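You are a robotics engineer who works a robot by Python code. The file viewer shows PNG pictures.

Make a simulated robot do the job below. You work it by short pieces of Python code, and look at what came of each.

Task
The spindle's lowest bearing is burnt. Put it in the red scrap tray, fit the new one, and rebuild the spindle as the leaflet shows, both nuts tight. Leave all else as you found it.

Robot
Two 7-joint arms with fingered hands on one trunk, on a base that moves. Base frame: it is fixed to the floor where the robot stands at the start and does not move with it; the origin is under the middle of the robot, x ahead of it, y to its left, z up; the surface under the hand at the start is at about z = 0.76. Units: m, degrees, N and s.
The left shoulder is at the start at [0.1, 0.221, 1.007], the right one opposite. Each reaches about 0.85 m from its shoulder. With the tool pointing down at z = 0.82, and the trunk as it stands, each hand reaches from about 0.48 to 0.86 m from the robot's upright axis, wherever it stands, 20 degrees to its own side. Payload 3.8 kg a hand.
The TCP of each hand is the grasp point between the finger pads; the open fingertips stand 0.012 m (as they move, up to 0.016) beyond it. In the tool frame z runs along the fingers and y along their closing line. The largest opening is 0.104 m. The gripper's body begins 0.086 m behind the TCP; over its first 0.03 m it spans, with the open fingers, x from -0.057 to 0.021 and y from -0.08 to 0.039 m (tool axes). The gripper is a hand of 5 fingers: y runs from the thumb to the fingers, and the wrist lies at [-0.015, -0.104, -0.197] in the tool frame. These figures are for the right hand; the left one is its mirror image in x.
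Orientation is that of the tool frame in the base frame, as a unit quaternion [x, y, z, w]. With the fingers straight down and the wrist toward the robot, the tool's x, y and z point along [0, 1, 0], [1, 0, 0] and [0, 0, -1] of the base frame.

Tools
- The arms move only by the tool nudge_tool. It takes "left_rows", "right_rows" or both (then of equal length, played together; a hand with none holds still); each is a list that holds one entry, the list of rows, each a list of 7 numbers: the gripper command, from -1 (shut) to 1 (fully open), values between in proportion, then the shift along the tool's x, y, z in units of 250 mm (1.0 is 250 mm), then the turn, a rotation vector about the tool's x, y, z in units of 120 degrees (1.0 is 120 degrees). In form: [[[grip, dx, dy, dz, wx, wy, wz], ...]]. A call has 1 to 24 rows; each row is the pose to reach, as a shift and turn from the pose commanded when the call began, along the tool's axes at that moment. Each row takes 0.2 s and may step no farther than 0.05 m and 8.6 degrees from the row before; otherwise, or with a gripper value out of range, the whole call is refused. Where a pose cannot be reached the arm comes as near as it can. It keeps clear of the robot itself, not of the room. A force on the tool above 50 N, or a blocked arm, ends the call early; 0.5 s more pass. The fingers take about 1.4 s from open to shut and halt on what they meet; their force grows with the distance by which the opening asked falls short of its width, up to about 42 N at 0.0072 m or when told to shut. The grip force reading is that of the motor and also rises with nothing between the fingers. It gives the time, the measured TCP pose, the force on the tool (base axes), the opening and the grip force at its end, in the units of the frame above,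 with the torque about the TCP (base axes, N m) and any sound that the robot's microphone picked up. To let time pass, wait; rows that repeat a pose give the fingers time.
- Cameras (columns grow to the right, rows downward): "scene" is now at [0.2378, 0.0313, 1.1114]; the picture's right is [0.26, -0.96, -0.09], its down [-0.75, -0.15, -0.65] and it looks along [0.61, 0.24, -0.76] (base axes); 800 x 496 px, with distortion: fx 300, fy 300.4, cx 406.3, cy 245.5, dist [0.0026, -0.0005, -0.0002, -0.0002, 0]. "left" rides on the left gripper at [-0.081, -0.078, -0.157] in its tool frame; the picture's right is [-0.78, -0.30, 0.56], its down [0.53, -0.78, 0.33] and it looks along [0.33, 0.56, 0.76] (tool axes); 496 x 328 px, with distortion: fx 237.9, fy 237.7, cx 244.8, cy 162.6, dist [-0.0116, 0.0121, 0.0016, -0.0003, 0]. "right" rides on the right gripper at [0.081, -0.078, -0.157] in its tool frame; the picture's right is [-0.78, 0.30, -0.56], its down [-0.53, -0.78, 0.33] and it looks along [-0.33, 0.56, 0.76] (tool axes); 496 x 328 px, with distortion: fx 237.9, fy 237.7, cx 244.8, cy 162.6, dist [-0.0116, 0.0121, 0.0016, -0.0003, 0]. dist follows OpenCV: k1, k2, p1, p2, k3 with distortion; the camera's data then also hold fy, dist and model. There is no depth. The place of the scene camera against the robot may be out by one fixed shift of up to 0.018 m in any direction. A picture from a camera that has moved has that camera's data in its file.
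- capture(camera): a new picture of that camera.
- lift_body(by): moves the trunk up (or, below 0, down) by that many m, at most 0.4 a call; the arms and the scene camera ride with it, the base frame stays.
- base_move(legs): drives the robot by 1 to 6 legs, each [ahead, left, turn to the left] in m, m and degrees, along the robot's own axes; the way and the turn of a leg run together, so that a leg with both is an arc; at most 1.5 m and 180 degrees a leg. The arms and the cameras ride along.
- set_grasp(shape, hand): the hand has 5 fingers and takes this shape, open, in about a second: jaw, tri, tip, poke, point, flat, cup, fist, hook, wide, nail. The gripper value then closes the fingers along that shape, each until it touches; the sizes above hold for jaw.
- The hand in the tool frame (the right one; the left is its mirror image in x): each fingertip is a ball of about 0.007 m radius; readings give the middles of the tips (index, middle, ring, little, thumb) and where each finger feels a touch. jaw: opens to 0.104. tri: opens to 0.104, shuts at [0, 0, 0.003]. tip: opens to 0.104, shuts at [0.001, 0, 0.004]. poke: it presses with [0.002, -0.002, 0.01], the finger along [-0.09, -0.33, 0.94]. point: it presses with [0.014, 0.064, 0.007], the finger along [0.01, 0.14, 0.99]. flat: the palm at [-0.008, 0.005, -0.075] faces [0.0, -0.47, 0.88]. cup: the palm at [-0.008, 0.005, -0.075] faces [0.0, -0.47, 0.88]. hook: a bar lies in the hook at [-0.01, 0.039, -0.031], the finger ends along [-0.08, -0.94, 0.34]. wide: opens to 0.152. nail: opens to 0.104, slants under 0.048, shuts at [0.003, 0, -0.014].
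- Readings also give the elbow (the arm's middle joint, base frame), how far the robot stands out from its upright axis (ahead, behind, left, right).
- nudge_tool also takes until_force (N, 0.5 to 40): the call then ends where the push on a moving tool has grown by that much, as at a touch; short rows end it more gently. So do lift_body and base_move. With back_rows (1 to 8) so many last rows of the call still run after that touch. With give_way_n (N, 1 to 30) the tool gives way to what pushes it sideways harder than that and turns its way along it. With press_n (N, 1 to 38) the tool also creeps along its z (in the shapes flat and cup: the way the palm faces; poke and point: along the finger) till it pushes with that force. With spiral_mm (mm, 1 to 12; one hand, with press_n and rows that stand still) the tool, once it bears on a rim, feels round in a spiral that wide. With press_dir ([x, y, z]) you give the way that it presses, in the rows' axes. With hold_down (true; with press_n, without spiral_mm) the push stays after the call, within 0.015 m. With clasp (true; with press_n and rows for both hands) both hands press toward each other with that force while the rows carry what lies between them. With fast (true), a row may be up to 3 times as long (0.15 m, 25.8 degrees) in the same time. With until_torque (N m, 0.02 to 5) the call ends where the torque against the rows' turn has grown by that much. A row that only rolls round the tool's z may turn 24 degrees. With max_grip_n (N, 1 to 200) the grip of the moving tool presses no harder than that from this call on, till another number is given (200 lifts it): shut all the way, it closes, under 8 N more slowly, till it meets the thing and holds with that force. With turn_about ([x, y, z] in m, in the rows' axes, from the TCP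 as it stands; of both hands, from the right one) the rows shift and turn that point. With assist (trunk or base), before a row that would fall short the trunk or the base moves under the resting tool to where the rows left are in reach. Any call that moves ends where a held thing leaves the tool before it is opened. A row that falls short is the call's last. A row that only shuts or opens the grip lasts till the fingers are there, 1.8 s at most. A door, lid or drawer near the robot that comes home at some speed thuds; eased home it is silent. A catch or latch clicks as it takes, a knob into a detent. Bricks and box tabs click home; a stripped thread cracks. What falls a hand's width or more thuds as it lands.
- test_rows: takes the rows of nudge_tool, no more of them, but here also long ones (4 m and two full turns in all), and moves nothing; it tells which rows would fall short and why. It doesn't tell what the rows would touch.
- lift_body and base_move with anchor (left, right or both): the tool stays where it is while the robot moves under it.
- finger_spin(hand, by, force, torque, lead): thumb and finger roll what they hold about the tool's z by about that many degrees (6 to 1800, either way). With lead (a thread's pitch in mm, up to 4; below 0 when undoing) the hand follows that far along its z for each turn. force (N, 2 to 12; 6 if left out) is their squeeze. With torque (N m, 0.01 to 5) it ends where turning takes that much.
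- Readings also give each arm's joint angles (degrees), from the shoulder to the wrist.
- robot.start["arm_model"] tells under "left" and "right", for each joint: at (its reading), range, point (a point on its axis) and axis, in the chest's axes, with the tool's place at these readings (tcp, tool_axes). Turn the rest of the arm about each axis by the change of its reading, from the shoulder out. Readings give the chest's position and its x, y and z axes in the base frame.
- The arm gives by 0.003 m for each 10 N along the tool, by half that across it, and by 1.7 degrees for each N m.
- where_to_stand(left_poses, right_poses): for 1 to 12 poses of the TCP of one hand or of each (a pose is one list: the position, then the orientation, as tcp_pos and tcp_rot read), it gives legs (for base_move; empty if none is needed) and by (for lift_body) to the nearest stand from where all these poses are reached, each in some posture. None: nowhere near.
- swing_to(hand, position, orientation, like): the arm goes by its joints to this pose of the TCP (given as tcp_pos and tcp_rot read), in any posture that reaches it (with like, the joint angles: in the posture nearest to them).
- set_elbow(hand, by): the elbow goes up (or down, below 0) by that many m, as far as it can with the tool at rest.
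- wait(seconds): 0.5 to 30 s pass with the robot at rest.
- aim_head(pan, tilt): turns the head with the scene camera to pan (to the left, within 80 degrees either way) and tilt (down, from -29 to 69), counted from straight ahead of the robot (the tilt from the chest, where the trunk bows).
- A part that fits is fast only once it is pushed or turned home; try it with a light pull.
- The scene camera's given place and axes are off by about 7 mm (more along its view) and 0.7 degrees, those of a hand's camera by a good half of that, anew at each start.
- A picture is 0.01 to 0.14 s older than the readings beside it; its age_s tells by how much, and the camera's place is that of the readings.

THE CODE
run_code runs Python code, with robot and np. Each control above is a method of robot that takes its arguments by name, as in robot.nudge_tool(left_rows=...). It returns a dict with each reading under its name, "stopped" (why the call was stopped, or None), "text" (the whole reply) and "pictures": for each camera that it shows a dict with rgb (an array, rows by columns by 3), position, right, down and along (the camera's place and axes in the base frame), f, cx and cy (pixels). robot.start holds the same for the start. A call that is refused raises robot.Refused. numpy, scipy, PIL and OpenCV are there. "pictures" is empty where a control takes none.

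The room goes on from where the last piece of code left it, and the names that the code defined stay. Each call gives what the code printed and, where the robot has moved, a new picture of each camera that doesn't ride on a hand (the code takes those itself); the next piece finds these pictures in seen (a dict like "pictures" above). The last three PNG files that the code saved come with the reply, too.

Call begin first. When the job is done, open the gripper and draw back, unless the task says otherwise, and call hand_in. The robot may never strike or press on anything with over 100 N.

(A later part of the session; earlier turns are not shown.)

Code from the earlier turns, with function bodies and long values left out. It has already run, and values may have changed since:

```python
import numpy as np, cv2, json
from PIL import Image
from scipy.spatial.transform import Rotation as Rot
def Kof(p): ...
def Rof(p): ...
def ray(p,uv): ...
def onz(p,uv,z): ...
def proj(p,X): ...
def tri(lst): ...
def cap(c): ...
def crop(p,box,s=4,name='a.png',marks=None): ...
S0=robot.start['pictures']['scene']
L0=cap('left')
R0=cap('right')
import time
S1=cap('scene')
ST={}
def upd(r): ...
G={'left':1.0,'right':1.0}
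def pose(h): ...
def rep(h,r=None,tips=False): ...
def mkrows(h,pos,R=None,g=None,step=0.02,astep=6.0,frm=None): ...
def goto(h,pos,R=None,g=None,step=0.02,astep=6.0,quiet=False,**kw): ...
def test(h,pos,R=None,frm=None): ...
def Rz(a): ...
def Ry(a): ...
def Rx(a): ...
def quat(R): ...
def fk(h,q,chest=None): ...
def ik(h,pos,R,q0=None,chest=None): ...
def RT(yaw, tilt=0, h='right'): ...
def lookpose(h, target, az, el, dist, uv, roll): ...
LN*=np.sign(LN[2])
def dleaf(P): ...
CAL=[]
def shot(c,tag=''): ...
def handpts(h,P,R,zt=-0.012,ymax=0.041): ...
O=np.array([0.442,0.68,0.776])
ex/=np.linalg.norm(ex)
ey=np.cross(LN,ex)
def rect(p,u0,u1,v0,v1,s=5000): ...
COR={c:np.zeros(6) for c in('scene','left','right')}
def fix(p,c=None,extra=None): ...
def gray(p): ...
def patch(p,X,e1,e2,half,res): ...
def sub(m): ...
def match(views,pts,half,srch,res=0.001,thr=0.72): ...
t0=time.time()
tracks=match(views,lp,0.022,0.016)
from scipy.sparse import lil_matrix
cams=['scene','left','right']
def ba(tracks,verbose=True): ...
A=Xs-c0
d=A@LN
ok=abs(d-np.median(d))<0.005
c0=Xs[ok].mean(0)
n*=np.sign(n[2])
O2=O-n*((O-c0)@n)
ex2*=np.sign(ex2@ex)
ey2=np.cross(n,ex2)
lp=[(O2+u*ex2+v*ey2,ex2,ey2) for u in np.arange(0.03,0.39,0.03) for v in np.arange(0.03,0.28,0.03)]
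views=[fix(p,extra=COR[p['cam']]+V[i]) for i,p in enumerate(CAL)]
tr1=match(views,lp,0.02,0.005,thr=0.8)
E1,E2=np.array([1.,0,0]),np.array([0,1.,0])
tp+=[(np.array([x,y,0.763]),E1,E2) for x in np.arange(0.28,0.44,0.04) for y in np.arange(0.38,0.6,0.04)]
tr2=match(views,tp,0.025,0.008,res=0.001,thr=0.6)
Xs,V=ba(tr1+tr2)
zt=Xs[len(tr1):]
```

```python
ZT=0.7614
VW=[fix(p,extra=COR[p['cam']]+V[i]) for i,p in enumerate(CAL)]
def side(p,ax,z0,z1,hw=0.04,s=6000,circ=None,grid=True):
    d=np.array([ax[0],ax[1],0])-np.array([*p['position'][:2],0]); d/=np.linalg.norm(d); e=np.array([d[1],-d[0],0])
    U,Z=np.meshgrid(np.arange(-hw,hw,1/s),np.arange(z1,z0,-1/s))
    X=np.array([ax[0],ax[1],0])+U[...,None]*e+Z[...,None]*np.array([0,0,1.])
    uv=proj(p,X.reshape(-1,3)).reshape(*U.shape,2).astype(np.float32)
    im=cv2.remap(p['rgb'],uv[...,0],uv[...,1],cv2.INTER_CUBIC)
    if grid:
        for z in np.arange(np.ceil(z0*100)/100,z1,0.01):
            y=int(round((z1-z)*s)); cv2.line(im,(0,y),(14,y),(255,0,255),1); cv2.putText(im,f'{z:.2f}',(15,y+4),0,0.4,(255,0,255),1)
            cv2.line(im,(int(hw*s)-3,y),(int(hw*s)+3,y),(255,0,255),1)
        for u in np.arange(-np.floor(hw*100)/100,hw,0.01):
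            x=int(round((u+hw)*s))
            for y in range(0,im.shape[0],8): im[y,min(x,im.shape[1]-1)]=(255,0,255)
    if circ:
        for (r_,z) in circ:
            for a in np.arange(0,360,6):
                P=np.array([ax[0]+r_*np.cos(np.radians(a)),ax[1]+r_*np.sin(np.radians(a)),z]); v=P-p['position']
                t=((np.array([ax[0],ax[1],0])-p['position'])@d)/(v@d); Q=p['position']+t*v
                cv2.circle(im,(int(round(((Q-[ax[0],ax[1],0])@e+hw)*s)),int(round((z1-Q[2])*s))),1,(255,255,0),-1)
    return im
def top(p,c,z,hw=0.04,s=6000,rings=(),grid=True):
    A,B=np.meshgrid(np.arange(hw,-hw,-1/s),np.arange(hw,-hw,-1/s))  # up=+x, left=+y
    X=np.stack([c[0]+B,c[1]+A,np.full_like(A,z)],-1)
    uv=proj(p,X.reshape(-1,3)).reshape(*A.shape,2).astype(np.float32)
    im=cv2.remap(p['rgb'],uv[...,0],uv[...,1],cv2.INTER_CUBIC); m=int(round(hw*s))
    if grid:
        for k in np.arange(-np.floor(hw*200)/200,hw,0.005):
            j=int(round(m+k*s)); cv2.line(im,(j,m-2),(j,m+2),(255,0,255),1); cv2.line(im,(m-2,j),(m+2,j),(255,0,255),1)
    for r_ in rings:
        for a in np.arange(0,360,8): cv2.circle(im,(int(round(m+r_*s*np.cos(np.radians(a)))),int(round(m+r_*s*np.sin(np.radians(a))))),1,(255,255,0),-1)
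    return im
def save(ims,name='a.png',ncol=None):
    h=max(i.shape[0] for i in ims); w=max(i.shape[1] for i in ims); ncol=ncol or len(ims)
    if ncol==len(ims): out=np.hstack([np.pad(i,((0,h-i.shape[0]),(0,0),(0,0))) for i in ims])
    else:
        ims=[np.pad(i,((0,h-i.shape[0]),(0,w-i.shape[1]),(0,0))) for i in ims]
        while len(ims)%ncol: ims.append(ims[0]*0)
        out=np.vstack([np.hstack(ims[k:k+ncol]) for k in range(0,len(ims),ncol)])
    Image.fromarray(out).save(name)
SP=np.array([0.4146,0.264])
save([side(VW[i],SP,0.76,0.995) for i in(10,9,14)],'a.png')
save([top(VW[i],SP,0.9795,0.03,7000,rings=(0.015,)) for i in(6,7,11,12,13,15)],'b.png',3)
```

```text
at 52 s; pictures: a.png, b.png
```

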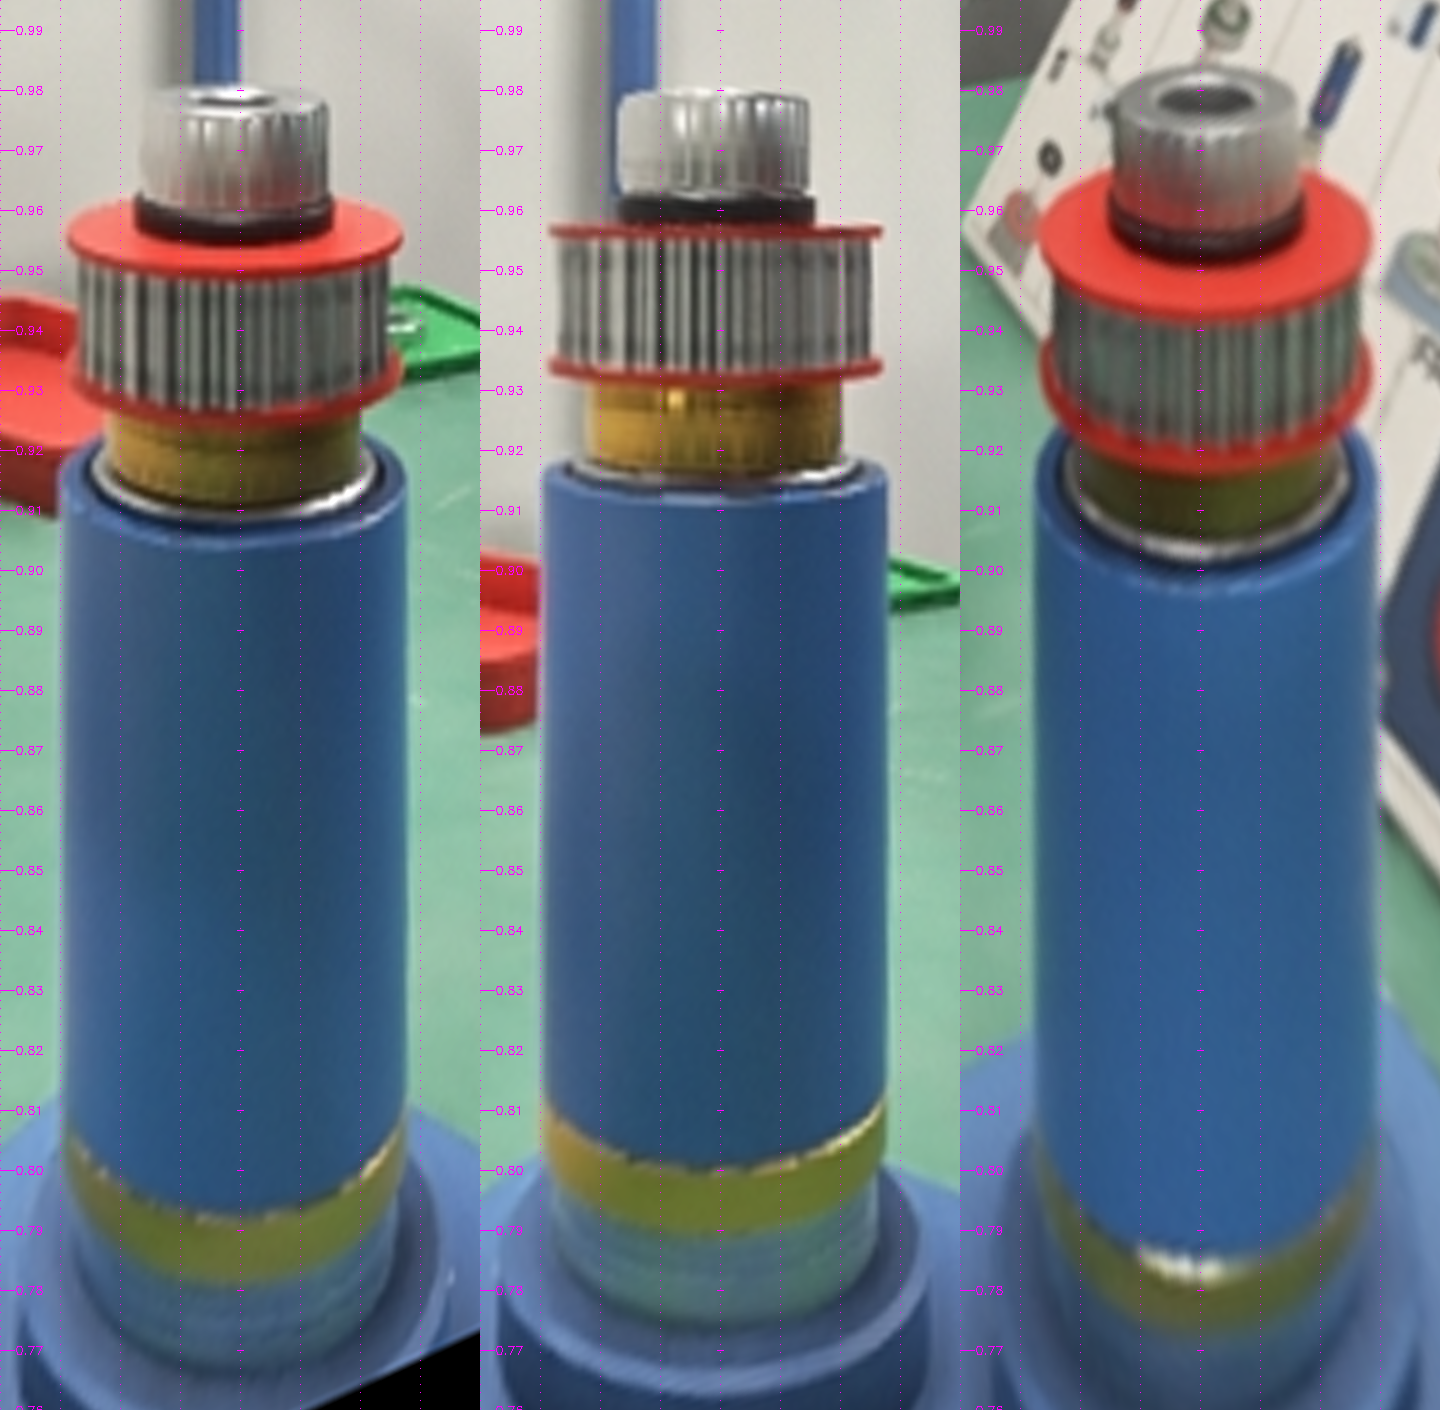

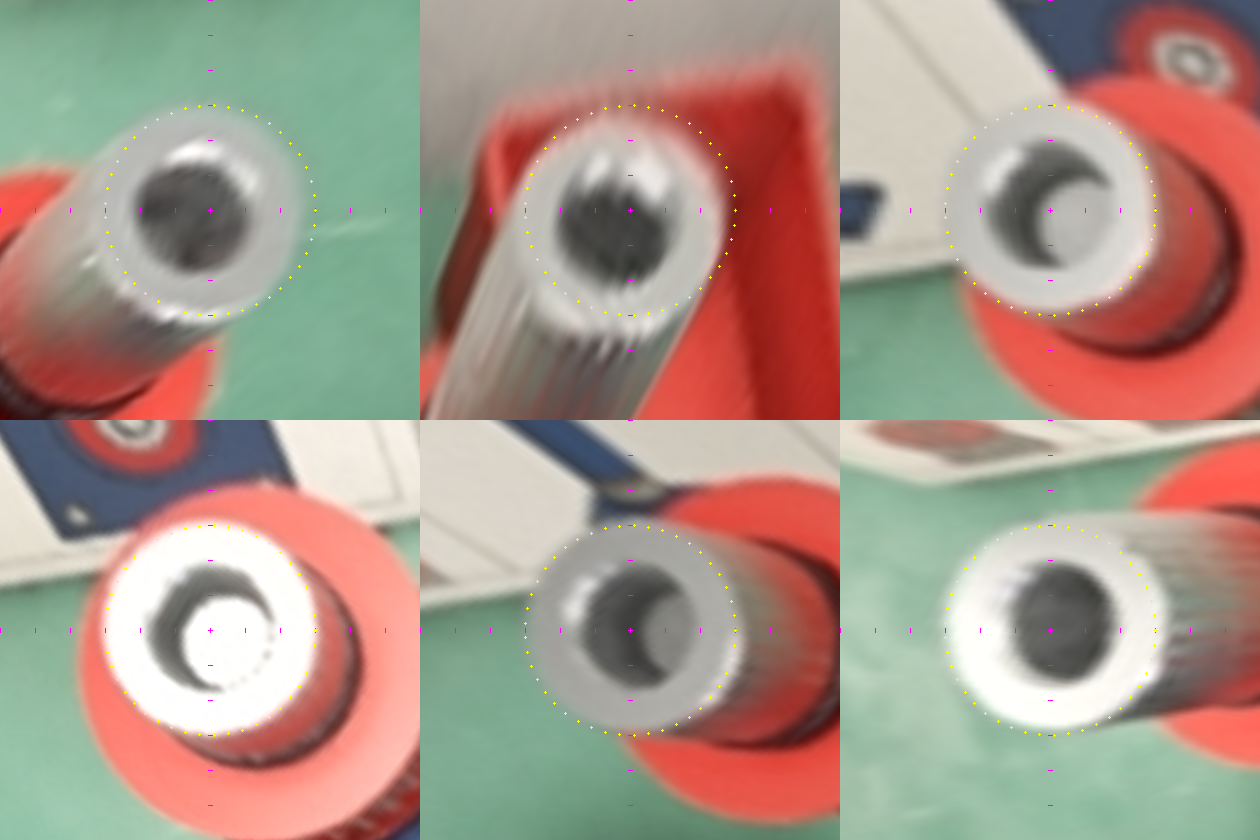

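```python
SP=np.array([0.4157,0.2644])
def at(z,dx=0,dy=0): return np.array([SP[0]+dx,SP[1]+dy,z])
def gv(w): return float(np.clip(w/0.104*2-1,-1,1))
def view(c):
    p=cap(c); p['cam']=c
    if c!='scene': p['tcp']=pose(c)
    return fix(p)
def settle(h,P,R,n=2,tol=0.0004,**kw):
    for k in range(n):
        p,Rm=pose(h)
        if np.linalg.norm(p-P)<tol and np.degrees(Rot.from_matrix(Rm.T@R).magnitude())<0.25: break
        r=goto(h,P,R,quiet=True,**kw)
        if r['stopped']: break
    rep(h)
goto('right',[0.48,0.15,1.04],RT(30,0),g=gv(0.05))
goto('right',at(1.04),RT(20,0))
goto('right',at(1.0),RT(20,0),step=0.01,until_force=4)
settle('right',at(1.0),RT(20,0)); rep('right',tips=True)
l=view('left'); rr=view('right')
save([side(l,SP,0.90,1.05,0.05,5000),crop(rr,(120,100,340,320),4,None)],'a.png')
```

```text
right t=53.3 p=[0.4791 0.1507 1.0404] q=[0.501, 0.865, 0.003, -0.001] F=[-0.3, 0.4, -0.7] M=[-0.03, -0.01, 0.04] open=0.0486 gf=0.0
   right joints allow a turn about the tool's z of: [80.0, -30.0]
right t=55.3 p=[0.4126 0.2645 1.039 ] q=[0.573, 0.82, -0.001, -0.001] F=[-0.1, 0.0, -1.0] M=[0.01, 0.0, -0.01] open=0.0486 gf=0.0
   right joints allow a turn about the tool's z of: [20.0, -50.0]
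right t=58.7 p=[0.4171 0.2637 0.9992] q=[0.572, 0.821, 0.001, 0.0] F=[-0.7, 0.2, -1.5] M=[0.02, -0.04, -0.03] open=0.0484 gf=0.0
   right joints allow a turn about the tool's z of: [20.0, -50.0]
right t=59.9 p=[0.4158 0.2652 0.9998] q=[0.572, 0.82, 0.002, 0.001] F=[-0.5, 0.4, 0.0] M=[0.03, -0.01, 0.0] open=0.0484 gf=0.1
right t=59.9 p=[0.4158 0.2652 0.9998] q=[0.572, 0.82, 0.002, 0.001] F=[-0.5, 0.4, 0.0] M=[0.03, -0.01, 0.0] open=0.0484 gf=0.1
   tips=[[0.0009, 0.0322, 0.0036], [-0.0089, -0.0035, -0.0474], [-0.0247, -0.0074, -0.0549], [-0.0378, -0.0075, -0.0613], [-0.0003, -0.0327, 0.0032]] J=[119.5, -15.6, -93.7, 79.7, -106.1, 75.9, -100.2]
at 60 s; pictures: scene, a.png
```

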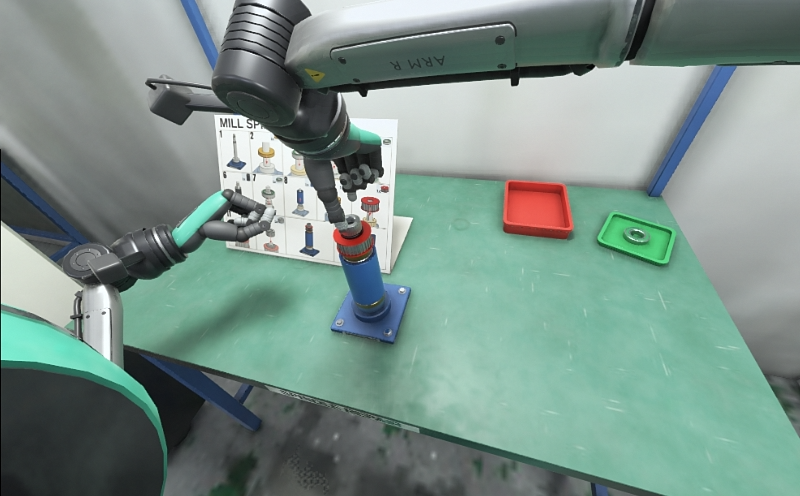

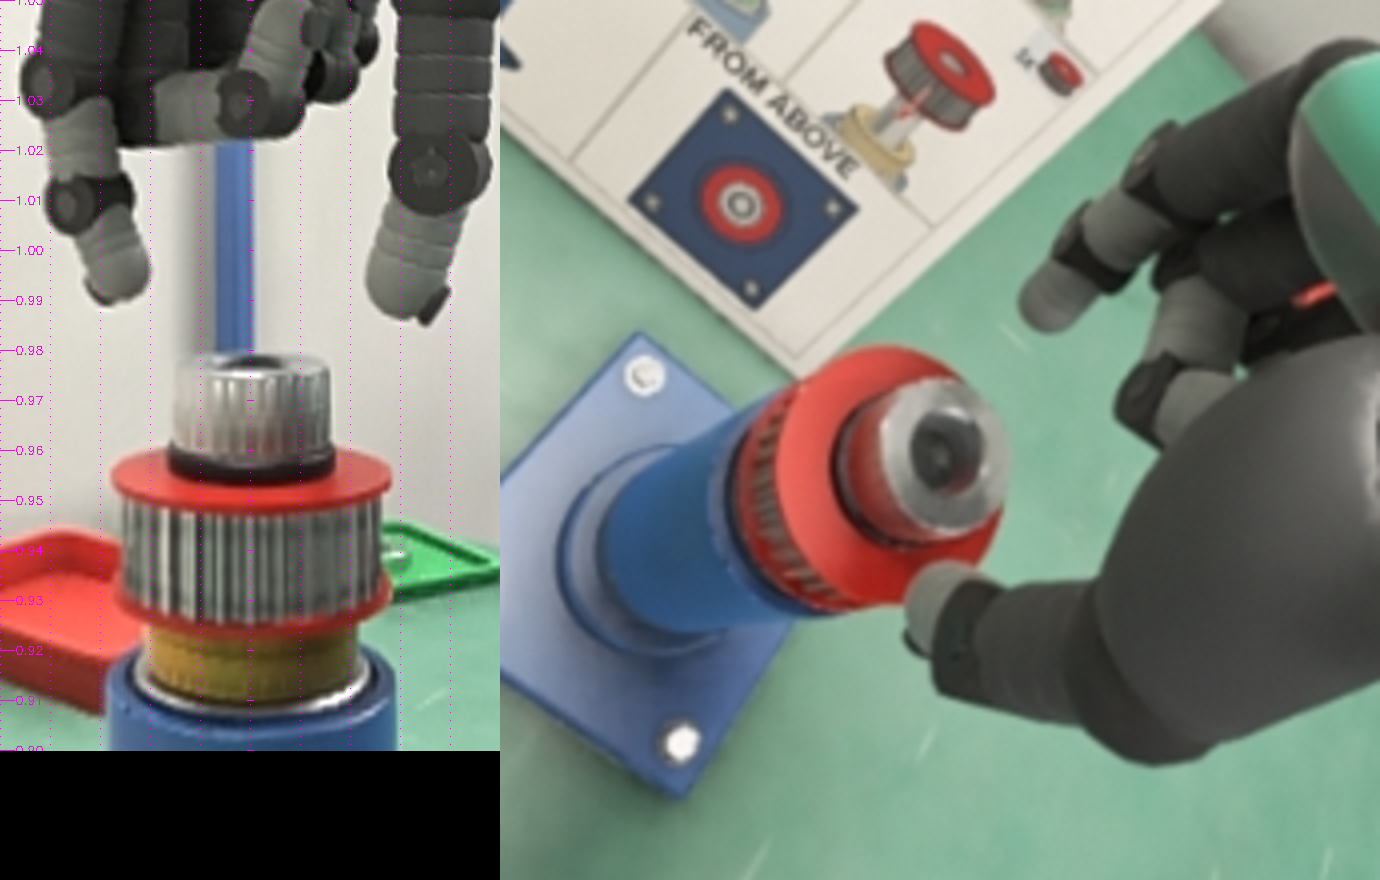

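```python
def goto(h,pos,R=None,g=None,step=0.02,astep=6.0,quiet=False,hold=2,**kw):
    if R is None: R=pose(h)[1]
    if g is not None: G[h]=g
    for it in range(30):
        rows=mkrows(h,pos,R,G[h],step,astep)
        last=len(rows)<=24-hold
        if last: rows=rows+[rows[-1]]*hold
        else: rows=rows[:min(24,len(rows)-1)]
        r=upd(robot.nudge_tool(**{h+'_rows':[rows]},**kw))
        if r['stopped'] or last: break
    if not quiet or r['stopped']: rep(h,r)
    return r
def rep(h,r=None,tips=False):
    p,R=pose(h)
    yaw=np.degrees(np.arctan2(R[1,1],R[0,1])); tl=np.degrees(np.arcsin(R[2,0])); pt=np.degrees(np.arcsin(R[2,1]))
    s=f"{h[0]} t={ST['clock']} p={p} d={np.round((p[:2]-SP)*1000,1)} yaw={yaw:.1f} tilt={tl:.1f} pit={pt:.1f} F={ST[h+'_force']} M={ST[h+'_moment']} open={ST[h+'_opening']} gf={ST[h+'_grasp_force']}"
    if r is not None:
        if r.get('stopped'): s+=f" STOP={r['stopped']}"
        o='left' if h=='right' else 'right'
        ex=[l for l in r['text'].split('\n') if not any(l.startswith(k) for k in ['clock',o,h+'_tcp',h+'_force',h+'_moment',h+'_opening',h+'_grasp_force',h+'_shape',h+'_fingertips',h+'_joint',h+'_elbow',h+' joints allow','trunk travel','robot x','stands out','chest ','head pan'])]
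        if ex: s+='\n     '+' | '.join(ex)
    if tips: s+=f"\n     tips={ST[h+'_fingertips'][0]},{ST[h+'_fingertips'][1]},{ST[h+'_fingertips'][4]} J={ST[h+'_joint angles']}"
    print(s)
def grip(h,g,n=3,tips=True,**kw):
    G[h]=g; r=upd(robot.nudge_tool(**{h+'_rows':[[[float(g),0,0,0,0,0,0]]*n]},**kw)); rep(h,r,tips); return r
goto('right',at(0.9765),RT(10,0),step=0.008,until_force=4)
settle('right',at(0.9765),RT(10,0))
grip('right',-1,max_grip_n=10)
l=view('left'); rr=view('right')
save([side(l,SP,0.90,1.05,0.05,5000),crop(rr,(120,100,340,320),4,None)],'a.png')
```

```text
r t=61.4 p=[0.415  0.2632 0.9748] d=[-0.7 -1.2] yaw=9.8 tilt=-0.1 pit=-0.2 F=[0.3, 0.0, 0.1] M=[-0.01, 0.03, -0.01] open=0.0484 gf=0.1
     right_mean force: [0.33, 0.29, -0.4]
r t=62.8 p=[0.4174 0.265  0.9765] d=[1.7 0.6] yaw=10.4 tilt=0.0 pit=0.4 F=[0.3, -1.1, -1.2] M=[0.02, -0.02, -0.03] open=0.0484 gf=0.1
r t=64.9 p=[0.4173 0.2646 0.9765] d=[1.6 0.2] yaw=10.4 tilt=0.1 pit=0.2 F=[-0.4, -0.8, -0.4] M=[-0.03, -0.04, -0.04] open=0.0255 gf=5.9
     right_mean force: [-0.3, -0.46, 0.05] | right_touch: [[0.0019, 0.0148, 0.0044], -, -, -, [0.0007, -0.0165, 0.0038]]
     tips=[0.0008, 0.0182, 0.0037],[-0.0083, -0.0033, -0.0553],[0.0005, -0.0233, 0.0028] J=[114.4, -19.1, -94.3, 76.9, -111.4, 82.2, -91.2]
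at 65 s; pictures: scene, a.png
```

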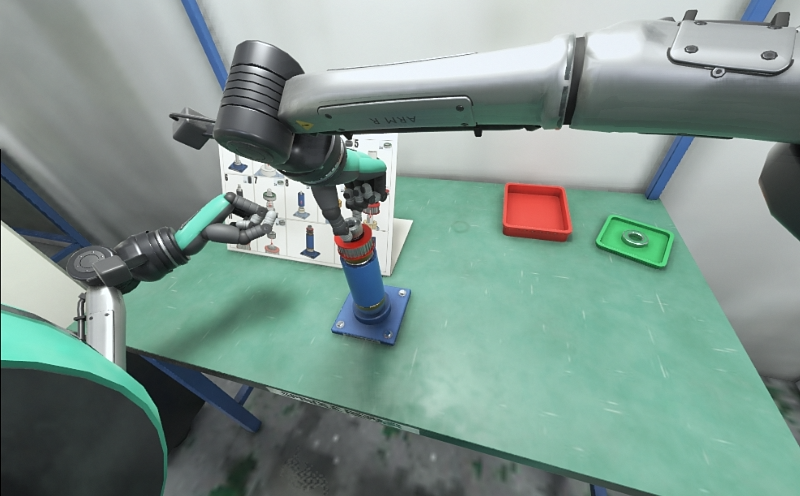

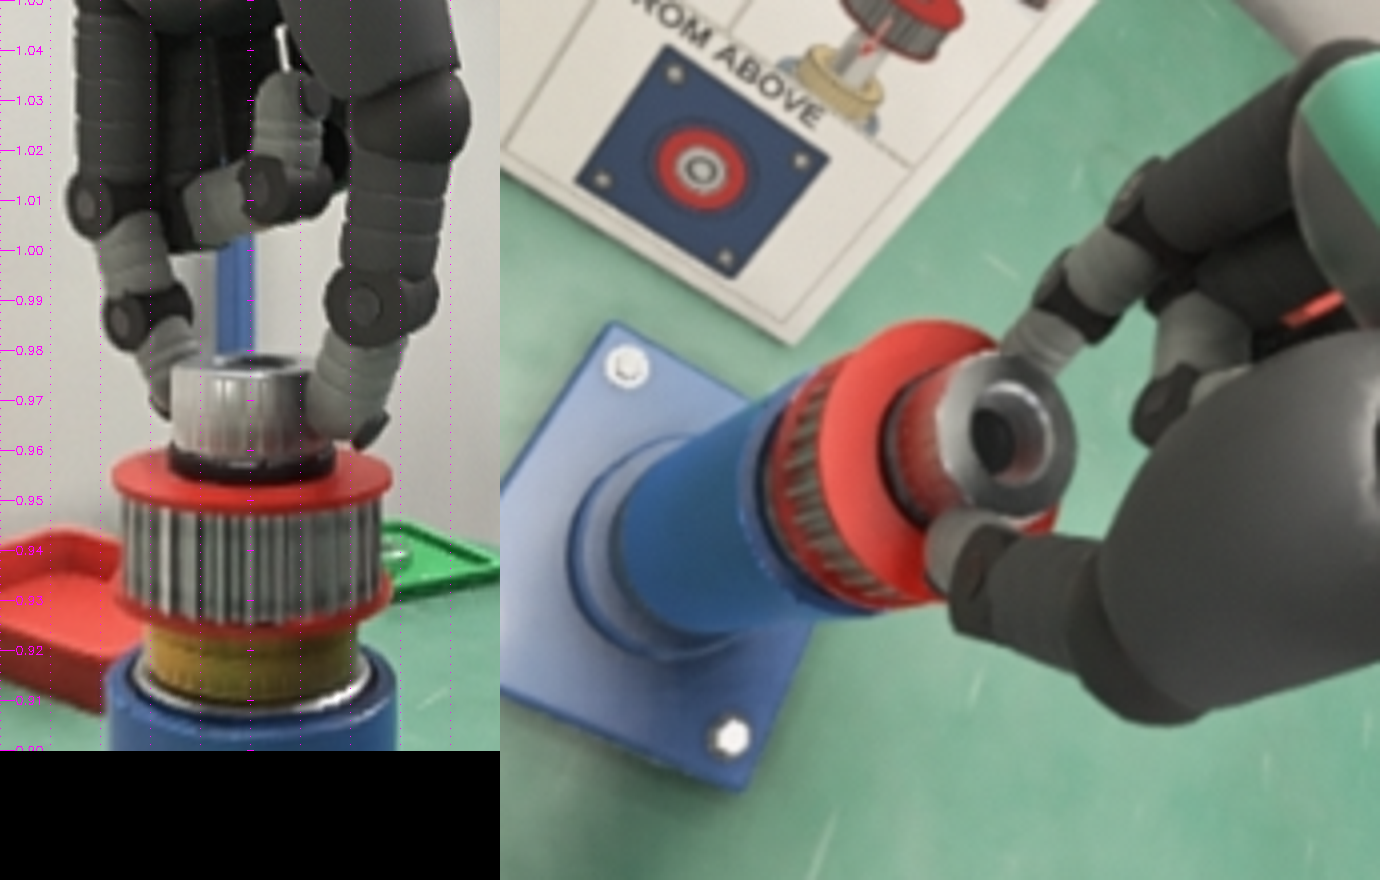

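```python
grip('right',-1,max_grip_n=30)
def turn(h,deg,n=1,dz=0,hold=1,**kw):
    rows=[[G[h],0,0,dz*k/n/0.25,0,0,deg*k/n/120] for k in range(1,n+1)]; rows+=[rows[-1]]*hold
    r=upd(robot.nudge_tool(**{h+'_rows':[rows]},**kw)); return r
for k in range(10):
    r=turn('right',-2.5); rep('right',r)
    if r['stopped'] or abs(ST['right_moment'][2])>1.0: break
rep('right',tips=True)
l=view('left'); rr=view('right')
save([side(l,SP,0.90,1.05,0.05,5000),crop(rr,(120,100,340,320),4,None)],'a.png')
```

```text
r t=66.0 p=[0.4162 0.2641 0.9754] d=[ 0.5 -0.3] yaw=10.3 tilt=0.1 pit=0.2 F=[-1.8, -4.1, 0.4] M=[0.0, -0.01, -0.04] open=0.0214 gf=29.9
     right_mean force: [-0.96, -1.87, 0.06] | right_touch: [[0.001, 0.0148, 0.004], -, -, -, [0.0006, -0.0163, 0.0023]]
     tips=[-0.0002, 0.0174, 0.0034],[-0.0077, -0.003, -0.0586],[0.0002, -0.0205, 0.0034] J=[114.3, -19.0, -94.3, 77.0, -111.4, 82.2, -91.2]
r t=66.8 p=[0.4166 0.2637 0.9757] d=[ 0.9 -0.7] yaw=12.8 tilt=-0.2 pit=0.1 F=[-3.5, -3.7, 0.4] M=[-0.03, 0.03, -0.03] open=0.02 gf=29.5
     right_touch: [[0.0016, 0.0128, 0.0038], -, -, -, [0.0004, -0.0167, 0.0029]]
r t=67.5 p=[0.4168 0.2618 0.974 ] d=[ 1.1 -2.6] yaw=15.1 tilt=-0.4 pit=0.0 F=[-1.6, -4.8, -0.2] M=[-0.02, 0.05, -0.09] open=0.0201 gf=29.7
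     right_touch: [[0.0013, 0.0134, 0.004], -, -, -, [0.0023, -0.016, 0.0036]]
r t=68.2 p=[0.417  0.2617 0.974 ] d=[ 1.3 -2.7] yaw=17.2 tilt=0.1 pit=-0.1 F=[-3.0, -6.3, 0.1] M=[-0.01, 0.03, -0.16] open=0.0201 gf=29.6
     right_touch: [[0.0005, 0.0134, 0.0041], -, -, -, [0.003, -0.0161, 0.003]]
r t=68.7 p=[0.4173 0.2614 0.9739] d=[ 1.6 -3. ] yaw=19.8 tilt=-0.0 pit=-0.3 F=[-1.3, -6.4, 0.3] M=[-0.04, 0.03, -0.2] open=0.0201 gf=30.1
     right_touch: [[0.0016, 0.0142, 0.0038], -, -, -, [0.0028, -0.0161, 0.003]]
r t=69.2 p=[0.4179 0.2622 0.975 ] d=[ 2.2 -2.2] yaw=22.2 tilt=-0.3 pit=0.4 F=[-1.9, -7.5, 0.1] M=[-0.04, 0.02, -0.28] open=0.02 gf=29.9
     right_touch: [[0.0019, 0.0141, 0.0039], -, -, -, [0.0038, -0.0157, 0.0038]]
r t=69.7 p=[0.4181 0.2623 0.975 ] d=[ 2.4 -2.1] yaw=24.5 tilt=-0.4 pit=0.1 F=[-1.9, -7.8, 0.0] M=[-0.03, -0.03, -0.28] open=0.02 gf=30.0
     right_touch: [[0.0013, 0.0139, 0.0041], -, -, -, [0.0025, -0.0159, 0.0025]]
r t=70.5 p=[0.4178 0.2635 0.9747] d=[ 2.1 -0.9] yaw=27.3 tilt=-0.2 pit=-0.0 F=[-0.2, -4.9, 0.3] M=[0.0, -0.04, -0.22] open=0.0202 gf=29.8
     right_touch: [[0.0019, 0.0139, 0.0042], -, -, -, [-0.0012, -0.016, 0.0026]]
r t=72.0 p=[0.4187 0.2637 0.9753] d=[ 3.  -0.7] yaw=30.2 tilt=-0.4 pit=0.1 F=[2.0, -4.6, -0.7] M=[0.0, -0.04, 0.06] open=0.0181 gf=30.3
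     right_touch: [[0.0008, 0.0138, 0.0042], -, -, -, [-0.002, -0.0146, 0.0024]]
r t=72.7 p=[0.419  0.2617 0.9756] d=[ 3.3 -2.7] yaw=32.6 tilt=0.1 pit=0.1 F=[3.5, -5.9, -1.4] M=[0.0, 0.0, 0.04] open=0.0179 gf=30.4
     right_touch: [[0.0003, 0.0131, 0.0038], -, -, -, [-0.001, -0.0155, 0.0018]]
r t=73.2 p=[0.419  0.2607 0.9763] d=[ 3.3 -3.7] yaw=35.1 tilt=-0.4 pit=-0.0 F=[4.8, -6.4, -1.5] M=[-0.01, -0.06, 0.1] open=0.0179 gf=29.8
     right_touch: [[0.0011, 0.0125, 0.0038], -, -, -, [0.0012, -0.0147, 0.0032]]
r t=73.2 p=[0.419  0.2607 0.9763] d=[ 3.3 -3.7] yaw=35.1 tilt=-0.4 pit=-0.0 F=[4.8, -6.4, -1.5] M=[-0.01, -0.06, 0.1] open=0.0179 gf=29.8
     tips=[-0.0005, 0.0153, 0.0044],[-0.0077, -0.003, -0.0586],[-0.0009, -0.019, 0.0036] J=[112.5, -10.6, -92.3, 83.7, -110.5, 69.3, -114.3]
at 73 s; pictures: scene, a.png
```

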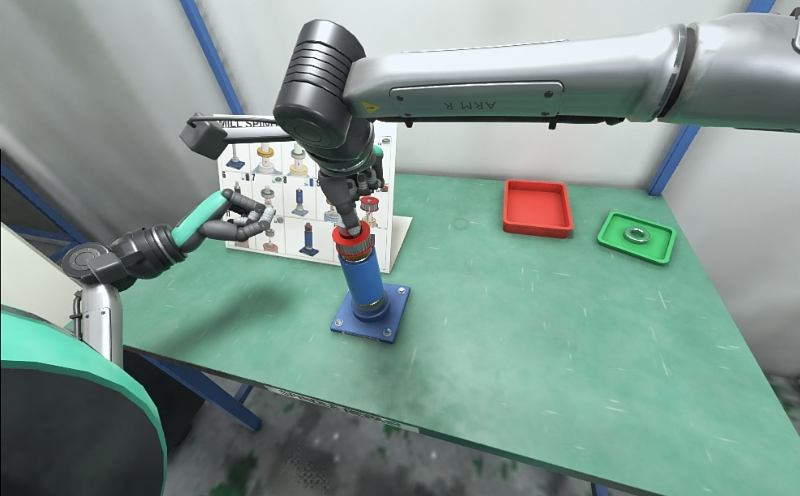

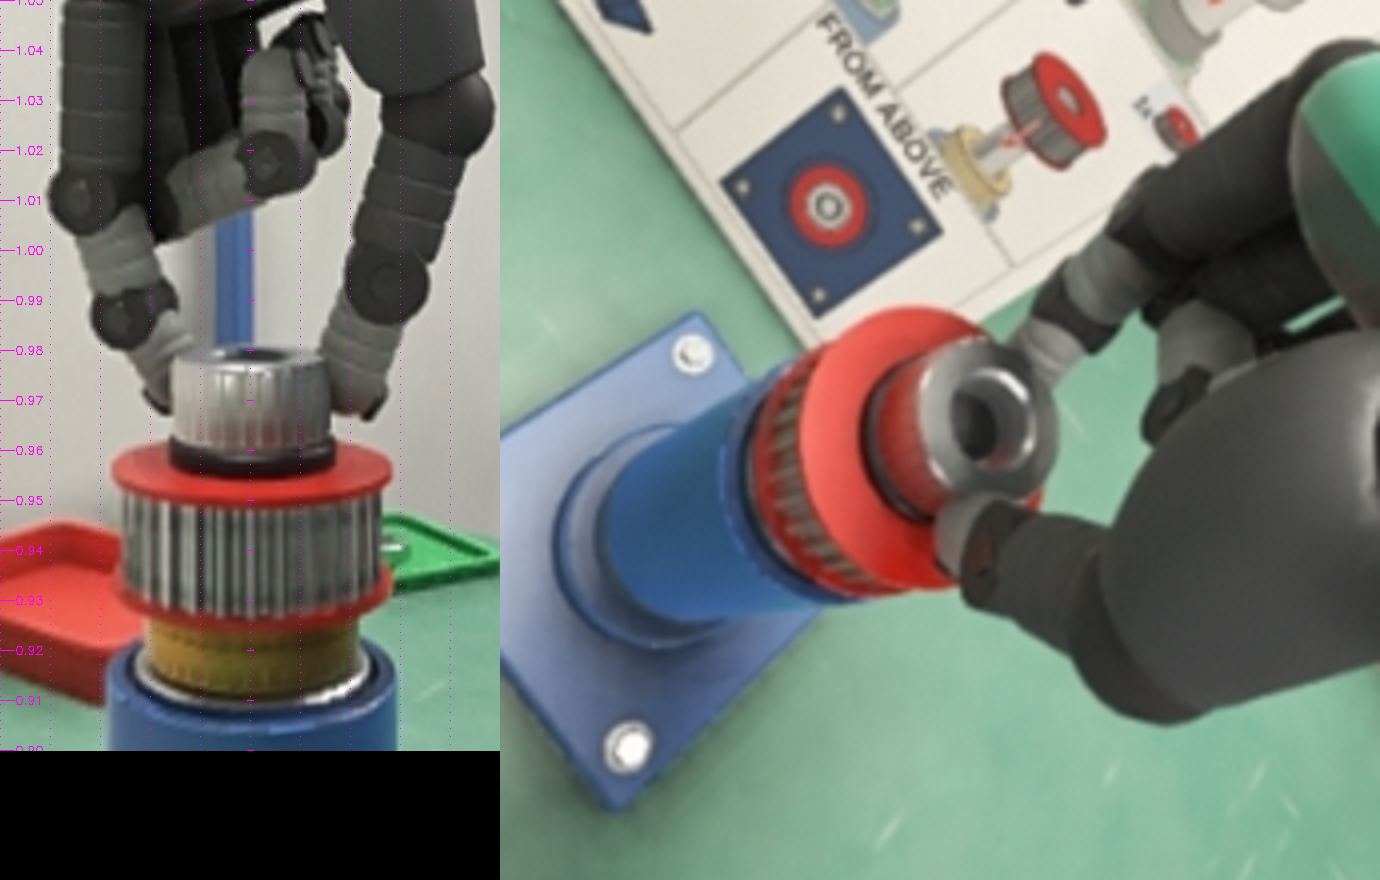

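```python
grip('right',gv(0.046))
r=upd(robot.wait(seconds=1)); rep('right',r)
for k in range(3):
    goto('right',at(0.9765),RT(35,0))
print(ST['chest position'],ST['robot x, y, heading'])
```

```text
r t=76.8 p=[0.4211 0.261  0.9772] d=[ 5.4 -3.4] yaw=35.1 tilt=0.2 pit=0.2 F=[-0.4, 0.0, 0.1] M=[-0.03, 0.0, 0.03] open=0.0464 gf=0.1
     right_mean force: [0.45, -0.55, -0.33]
     tips=[-0.0003, 0.0295, 0.0042],[-0.0086, -0.0036, -0.0471],[-0.0002, -0.0315, 0.0027] J=[112.2, -10.1, -92.4, 83.8, -110.5, 68.8, -114.5]
r t=77.8 p=[0.421  0.261  0.9773] d=[ 5.3 -3.4] yaw=35.1 tilt=0.2 pit=0.2 F=[0.2, 0.7, 1.0] M=[0.02, -0.01, 0.01] open=0.0464 gf=0.0
     right_mean force: [0.09, 0.17, 0.08]
r t=78.7 p=[0.4123 0.2671 0.9767] d=[-3.4  2.7] yaw=35.1 tilt=-0.5 pit=0.0 F=[-0.3, -0.1, 0.8] M=[-0.01, 0.0, -0.04] open=0.0464 gf=0.1
     right_mean force: [-0.05, 0.21, -0.42]
r t=79.5 p=[0.4157 0.265  0.9749] d=[0.  0.6] yaw=35.1 tilt=0.1 pit=0.2 F=[0.9, -0.2, 0.2] M=[0.02, 0.0, -0.03] open=0.0464 gf=0.0
     right_mean force: [0.02, 0.24, 0.1]
r t=80.1 p=[0.4166 0.2635 0.977 ] d=[ 0.9 -0.9] yaw=35.1 tilt=0.3 pit=-0.3 F=[-0.3, -0.7, -0.3] M=[0.0, -0.01, 0.0] open=0.0464 gf=0.1
     right_mean force: [0.26, -0.14, -0.04]
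[0.0183, -0.0001, 1.1296] [0.0002, -0.0017, -0.0]
at 80 s; pictures: scene
```

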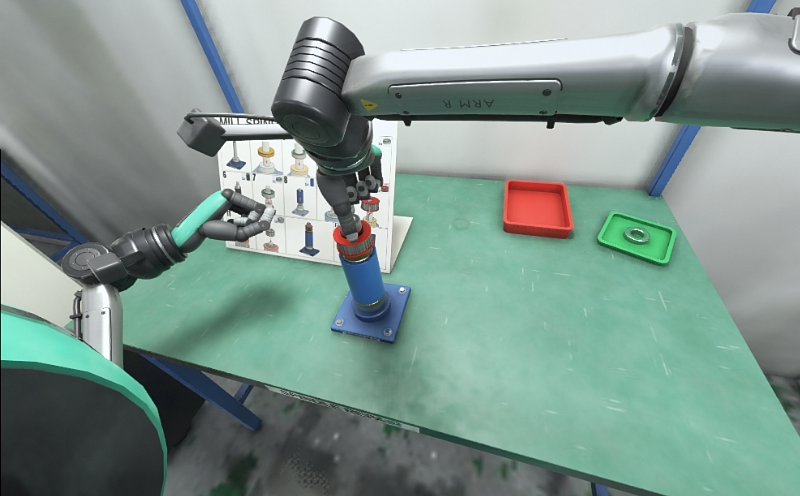

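```python
CMD={h:pose(h) for h in('left','right')}
def blend(h,a):
    p,R=pose(h); cp,cR=CMD[h]
    CMD[h]=(cp+a*(p-cp),cR@Rot.from_rotvec(a*Rot.from_matrix(cR.T@R).as_rotvec()).as_matrix())
def send(h,rows,bl=0.0,**kw):
    r=upd(robot.nudge_tool(**{h+'_rows':[rows]},**kw))
    cp,cR=CMD[h]; l=np.array(rows[-1]); G[h]=float(l[0])
    CMD[h]=(cp+cR@l[1:4]*0.25,cR@Rot.from_rotvec(l[4:7]*120,degrees=True).as_matrix())
    if r['stopped'] or any(k in kw for k in('press_n','give_way_n')) or np.linalg.norm(CMD[h][0]-pose(h)[0])>0.008: blend(h,1.0)
    elif bl: blend(h,bl)
    return r
def goto(h,pos,R=None,g=None,step=0.02,astep=6.0,quiet=False,hold=2,bl=0.2,**kw):
    if R is None: R=CMD[h][1]
    if g is not None: G[h]=g
    for it in range(30):
        rows=mkrows(h,pos,R,G[h],step,astep,frm=CMD[h])
        last=len(rows)<=24-hold
        if last: rows=rows+[rows[-1]]*hold
        else: rows=rows[:min(24,len(rows)-1)]
        r=send(h,rows,bl if last else 0,**kw)
        if r['stopped'] or last: break
    if not quiet or r['stopped']: rep(h,r)
    return r
def grip(h,g,n=3,tips=True,**kw):
    r=send(h,[[float(g),0,0,0,0,0,0]]*n,**kw); rep(h,r,tips); return r
def turn(h,deg,n=1,dz=0,hold=1,**kw):
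    rows=[[G[h],0,0,dz*k/n/0.25,0,0,deg*k/n/120] for k in range(1,n+1)]; rows+=[rows[-1]]*hold
    return send(h,rows,**kw)
res=[]
for P in [at(1.0),at(1.01),at(1.0),at(1.0,0.002),at(1.0),at(1.0,0,0.002),at(1.0),at(1.03),at(1.0),at(0.99)]:
    goto('right',P,RT(35,0),bl=0,quiet=True,step=0.01); e=(pose('right')[0]-P)*1000
    rr=view('right'); res.append((e,rr)); print(P,np.round(e,1),np.round(Rot.from_matrix(pose('right')[1]@RT(35,0).T).as_rotvec(degrees=True),2),ST['chest position'])
save([top(rr,SP,0.9788,0.022,6000,rings=(0.0157,)) for e,rr in res],'a.png',5)
```

```text
[0.4157 0.2644 1.    ] [0.  0.9 0.5] [0.05 0.1  0.08] [0.0184, -0.0001, 1.1296]
[0.4157 0.2644 1.01  ] [-0.8  0.3 -0.4] [0.15 0.05 0.08] [0.0184, -0.0001, 1.1296]
[0.4157 0.2644 1.    ] [-0.9 -0.5  0.3] [ 0.1  -0.05  0.08] [0.0183, -0.0001, 1.1296]
[0.4177 0.2644 1.    ] [-0.5  1.3 -0.2] [0.05 0.1  0.08] [0.0183, -0.0001, 1.1296]
[0.4157 0.2644 1.    ] [-2.9  2.2 -0.4] [0.21 0.15 0.08] [0.0183, -0.0001, 1.1296]
[0.4157 0.2664 1.    ] [-1.9  1.   0.2] [0.05 0.1  0.08] [0.0183, -0.0001, 1.1296]
[0.4157 0.2644 1.    ] [-1.   0.9  0.4] [0.15 0.05 0.08] [0.0183, -0.0002, 1.1296]
[0.4157 0.2644 1.03  ] [-2.3  1.5  1.4] [0.05 0.1  0.08] [0.0183, -0.0001, 1.1296]
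[0.4157 0.2644 1.    ] [-1.3  2.1  0.7] [0.05 0.1  0.08] [0.0183, -0.0001, 1.1296]
[0.4157 0.2644 0.99  ] [-0.9  1.2 -0.1] [0.15 0.05 0.08] [0.0183, -0.0002, 1.1296]
at 89 s; pictures: scene, a.png
```

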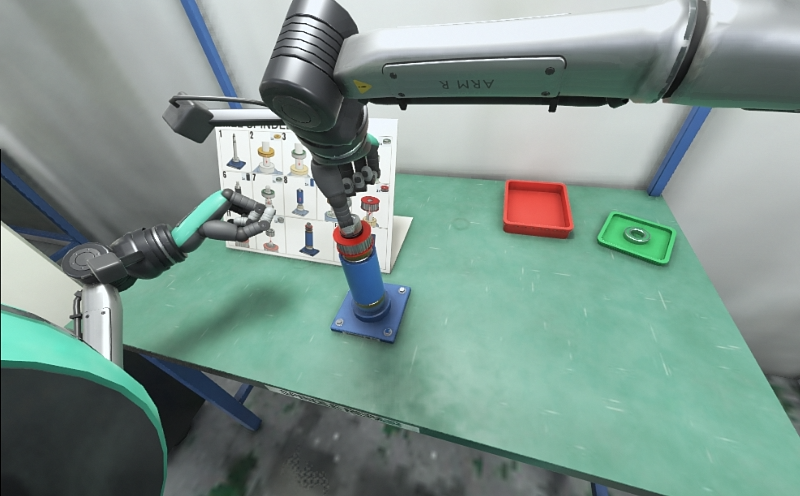

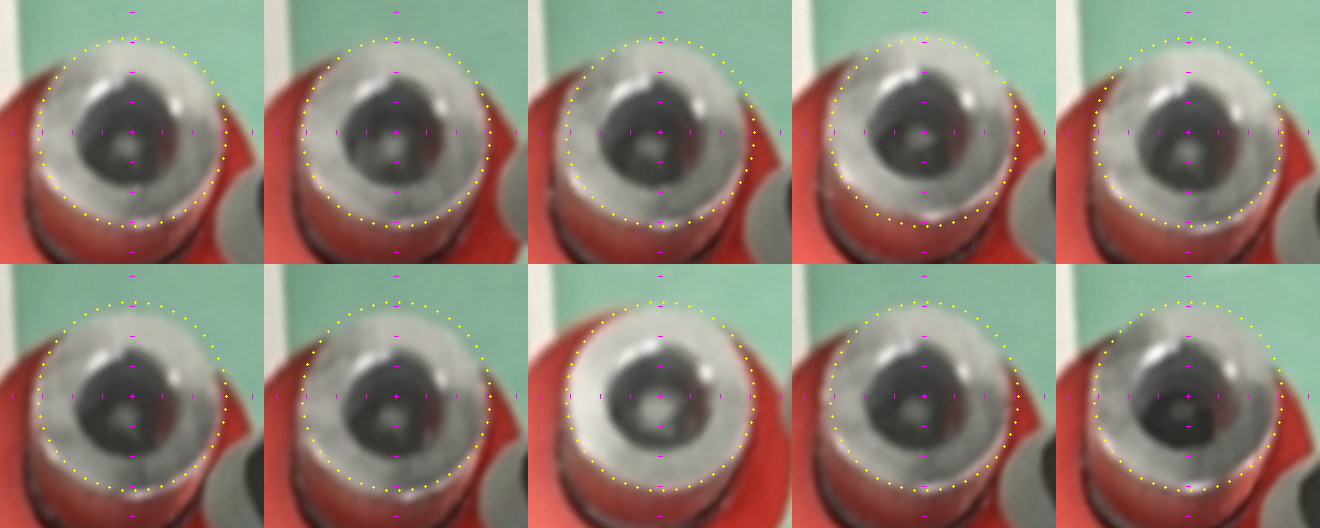

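```python
CMD['right']=(CMD['right'][0]+np.mean([e for e,_ in res],0)/1000,CMD['right'][1])
SP=np.array([0.4155,0.2647])
goto('right',at(0.9765),RT(35,0),g=gv(0.042),step=0.008,max_grip_n=200)
lb=view('left')
def spin(h,**kw):
    r=upd(robot.finger_spin(hand=h,**kw)); blend(h,1.0); rep(h,r,True); G[h]=gv(ST[h+'_opening']); return r
r=spin('right',by=-360,lead=-2,force=6)
l=view('left'); rr=view('right')
save([side(lb,SP,0.94,1.02,0.04,7000),side(l,SP,0.94,1.02,0.04,7000),crop(rr,(180,140,300,280),4,None)],'a.png')
```

```text
r t=90.5 p=[0.4166 0.2639 0.9756] d=[ 1.1 -0.8] yaw=35.1 tilt=0.1 pit=-0.1 F=[0.9, -0.7, 0.2] M=[-0.02, 0.0, -0.02] open=0.0421 gf=0.1
     right_mean force: [0.09, -0.06, 0.12]
r t=154.3 p=[0.4168 0.2639 0.9794] d=[ 1.3 -0.8] yaw=54.7 tilt=-0.3 pit=0.2 F=[0.1, -0.1, -0.7] M=[0.0, 0.0, 0.01] open=0.0375 gf=0.1
     right_mean force: [0.38, 0.07, -0.2] | fingers rolled: -200.0 | strokes: 7
     tips=[-0.0005, 0.0248, 0.0046],[-0.0096, -0.0034, -0.0482],[0.0004, -0.0262, 0.003] J=[111.4, -6.9, -92.0, 83.5, -102.3, 58.8, -137.6]
at 154 s; pictures: scene, a.png
```

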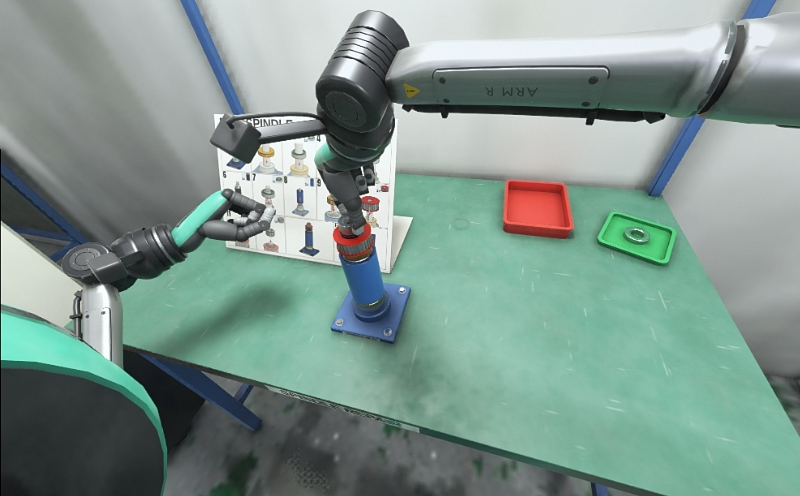

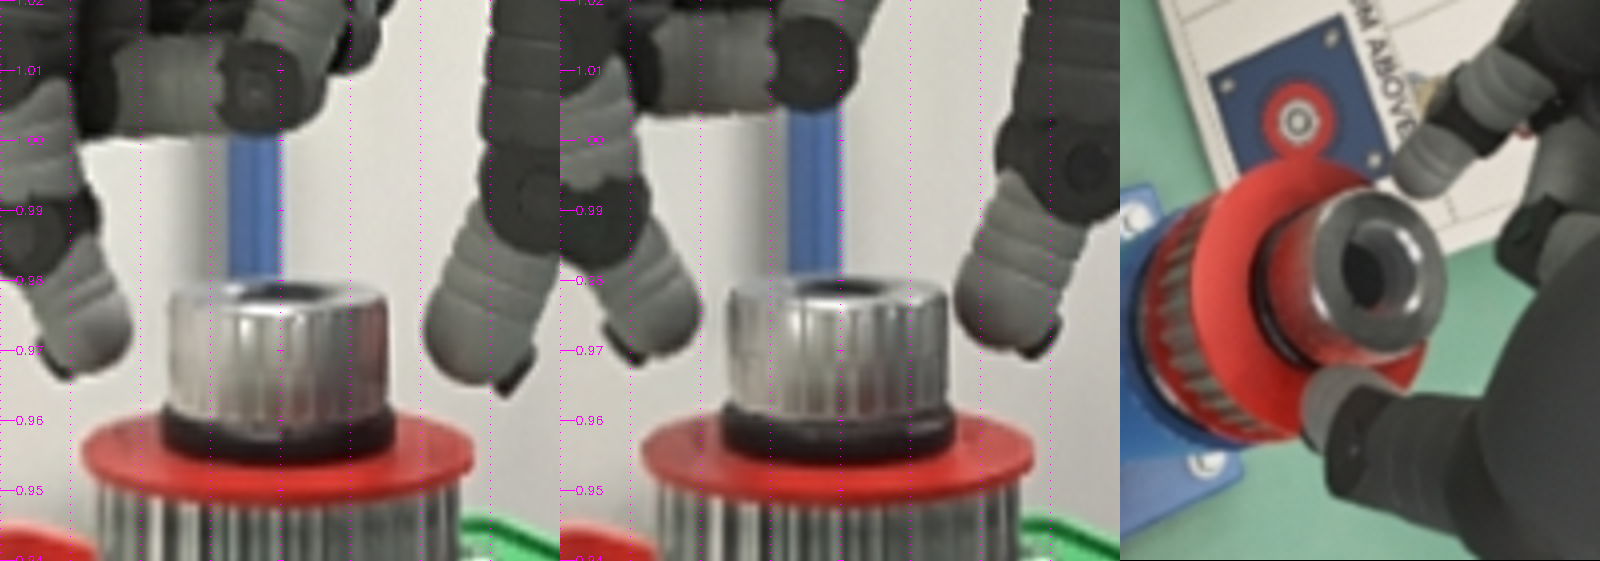

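```python
def stroke(z,y0,y1,wopen,gn=10,dz=0.0,back=True,verbose=True,ast=8,**kw):
    goto('right',at(z),RT(y0,0),g=gv(wopen),astep=8.4,quiet=True,hold=1,bl=0.15)
    r=send('right',[[-1,0,0,0,0,0,0]]*2,max_grip_n=gn)
    w=ST['right_opening']; t0=ST.get('right_touch')
    n=int(np.ceil(abs(y1-y0)/ast))
    r=turn('right',-(y1-y0),n,dz=-dz,hold=2,**kw)
    if verbose: rep('right',r)
    if back:
        send('right',[[gv(wopen),0,0,0,0,0,0]])
    return r
t0=time.time()
lb=view('left')
for k in range(6):
    r=stroke(0.9765,5,65,0.043,dz=0.0003)
    if r['stopped']: break
print(time.time()-t0)
l=view('left'); rr=view('right')
save([side(lb,SP,0.94,1.02,0.04,7000),side(l,SP,0.94,1.02,0.04,7000),crop(rr,(180,140,300,280),4,None)],'a.png')
```

```text
r t=160.2 p=[0.4155 0.2669 0.9763] d=[0.  2.2] yaw=64.8 tilt=-0.1 pit=-0.1 F=[-0.4, -0.1, 0.2] M=[-0.03, 0.03, -0.02] open=0.0247 gf=10.0
     right_mean force: [-0.9, -0.1, -0.45] | right_touch: [[0.0004, 0.0146, 0.0038], -, -, -, [0.0014, -0.0156, 0.0027]]
r t=168.2 p=[0.415  0.2661 0.9768] d=[-0.5  1.4] yaw=65.0 tilt=-0.2 pit=0.2 F=[-0.3, -0.9, 0.6] M=[-0.03, -0.01, -0.03] open=0.0254 gf=9.9
     right_mean force: [-1.17, -0.27, -0.28] | right_touch: [[-0.0004, 0.0152, 0.0041], -, -, -, [0.0009, -0.0154, 0.0021]]
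r t=176.1 p=[0.4153 0.2669 0.9765] d=[-0.2  2.2] yaw=65.2 tilt=-0.4 pit=0.2 F=[1.4, 1.8, 1.0] M=[0.04, 0.01, -0.02] open=0.0258 gf=10.3
     right_mean force: [0.66, 1.65, 0.59] | right_touch: [[-0.0006, 0.0147, 0.004], -, -, -, [-0.0004, -0.015, 0.0028]]
r t=183.7 p=[0.4158 0.2657 0.9766] d=[0.3 1. ] yaw=64.9 tilt=-0.2 pit=0.3 F=[-0.9, 0.2, 0.4] M=[0.03, 0.01, -0.05] open=0.0208 gf=10.0
     right_mean force: [-0.51, 0.59, 0.06] | right_touch: [[0.0011, 0.0154, 0.005], -, -, -, [-0.0003, -0.015, 0.0028]]
r t=191.5 p=[0.4154 0.2654 0.9756] d=[-0.1  0.7] yaw=65.0 tilt=-0.2 pit=0.3 F=[-1.6, 0.5, 1.2] M=[0.0, 0.04, -0.02] open=0.0245 gf=9.8
     right_mean force: [-1.23, 1.1, 0.01] | right_touch: [[-0.0006, 0.0158, 0.0034], -, -, -, [-0.0007, -0.015, 0.0032]]
r t=199.1 p=[0.4161 0.2666 0.9762] d=[0.6 1.9] yaw=65.0 tilt=0.0 pit=0.1 F=[-1.2, 0.3, 0.3] M=[0.02, -0.01, -0.06] open=0.0234 gf=9.5
     right_mean force: [-0.9, 1.2, 0.33] | right_touch: [[0.0002, 0.0153, 0.0036], -, -, -, [0.0002, -0.0155, 0.0032]]
45.83975148200989
at 201 s; pictures: scene, a.png
```

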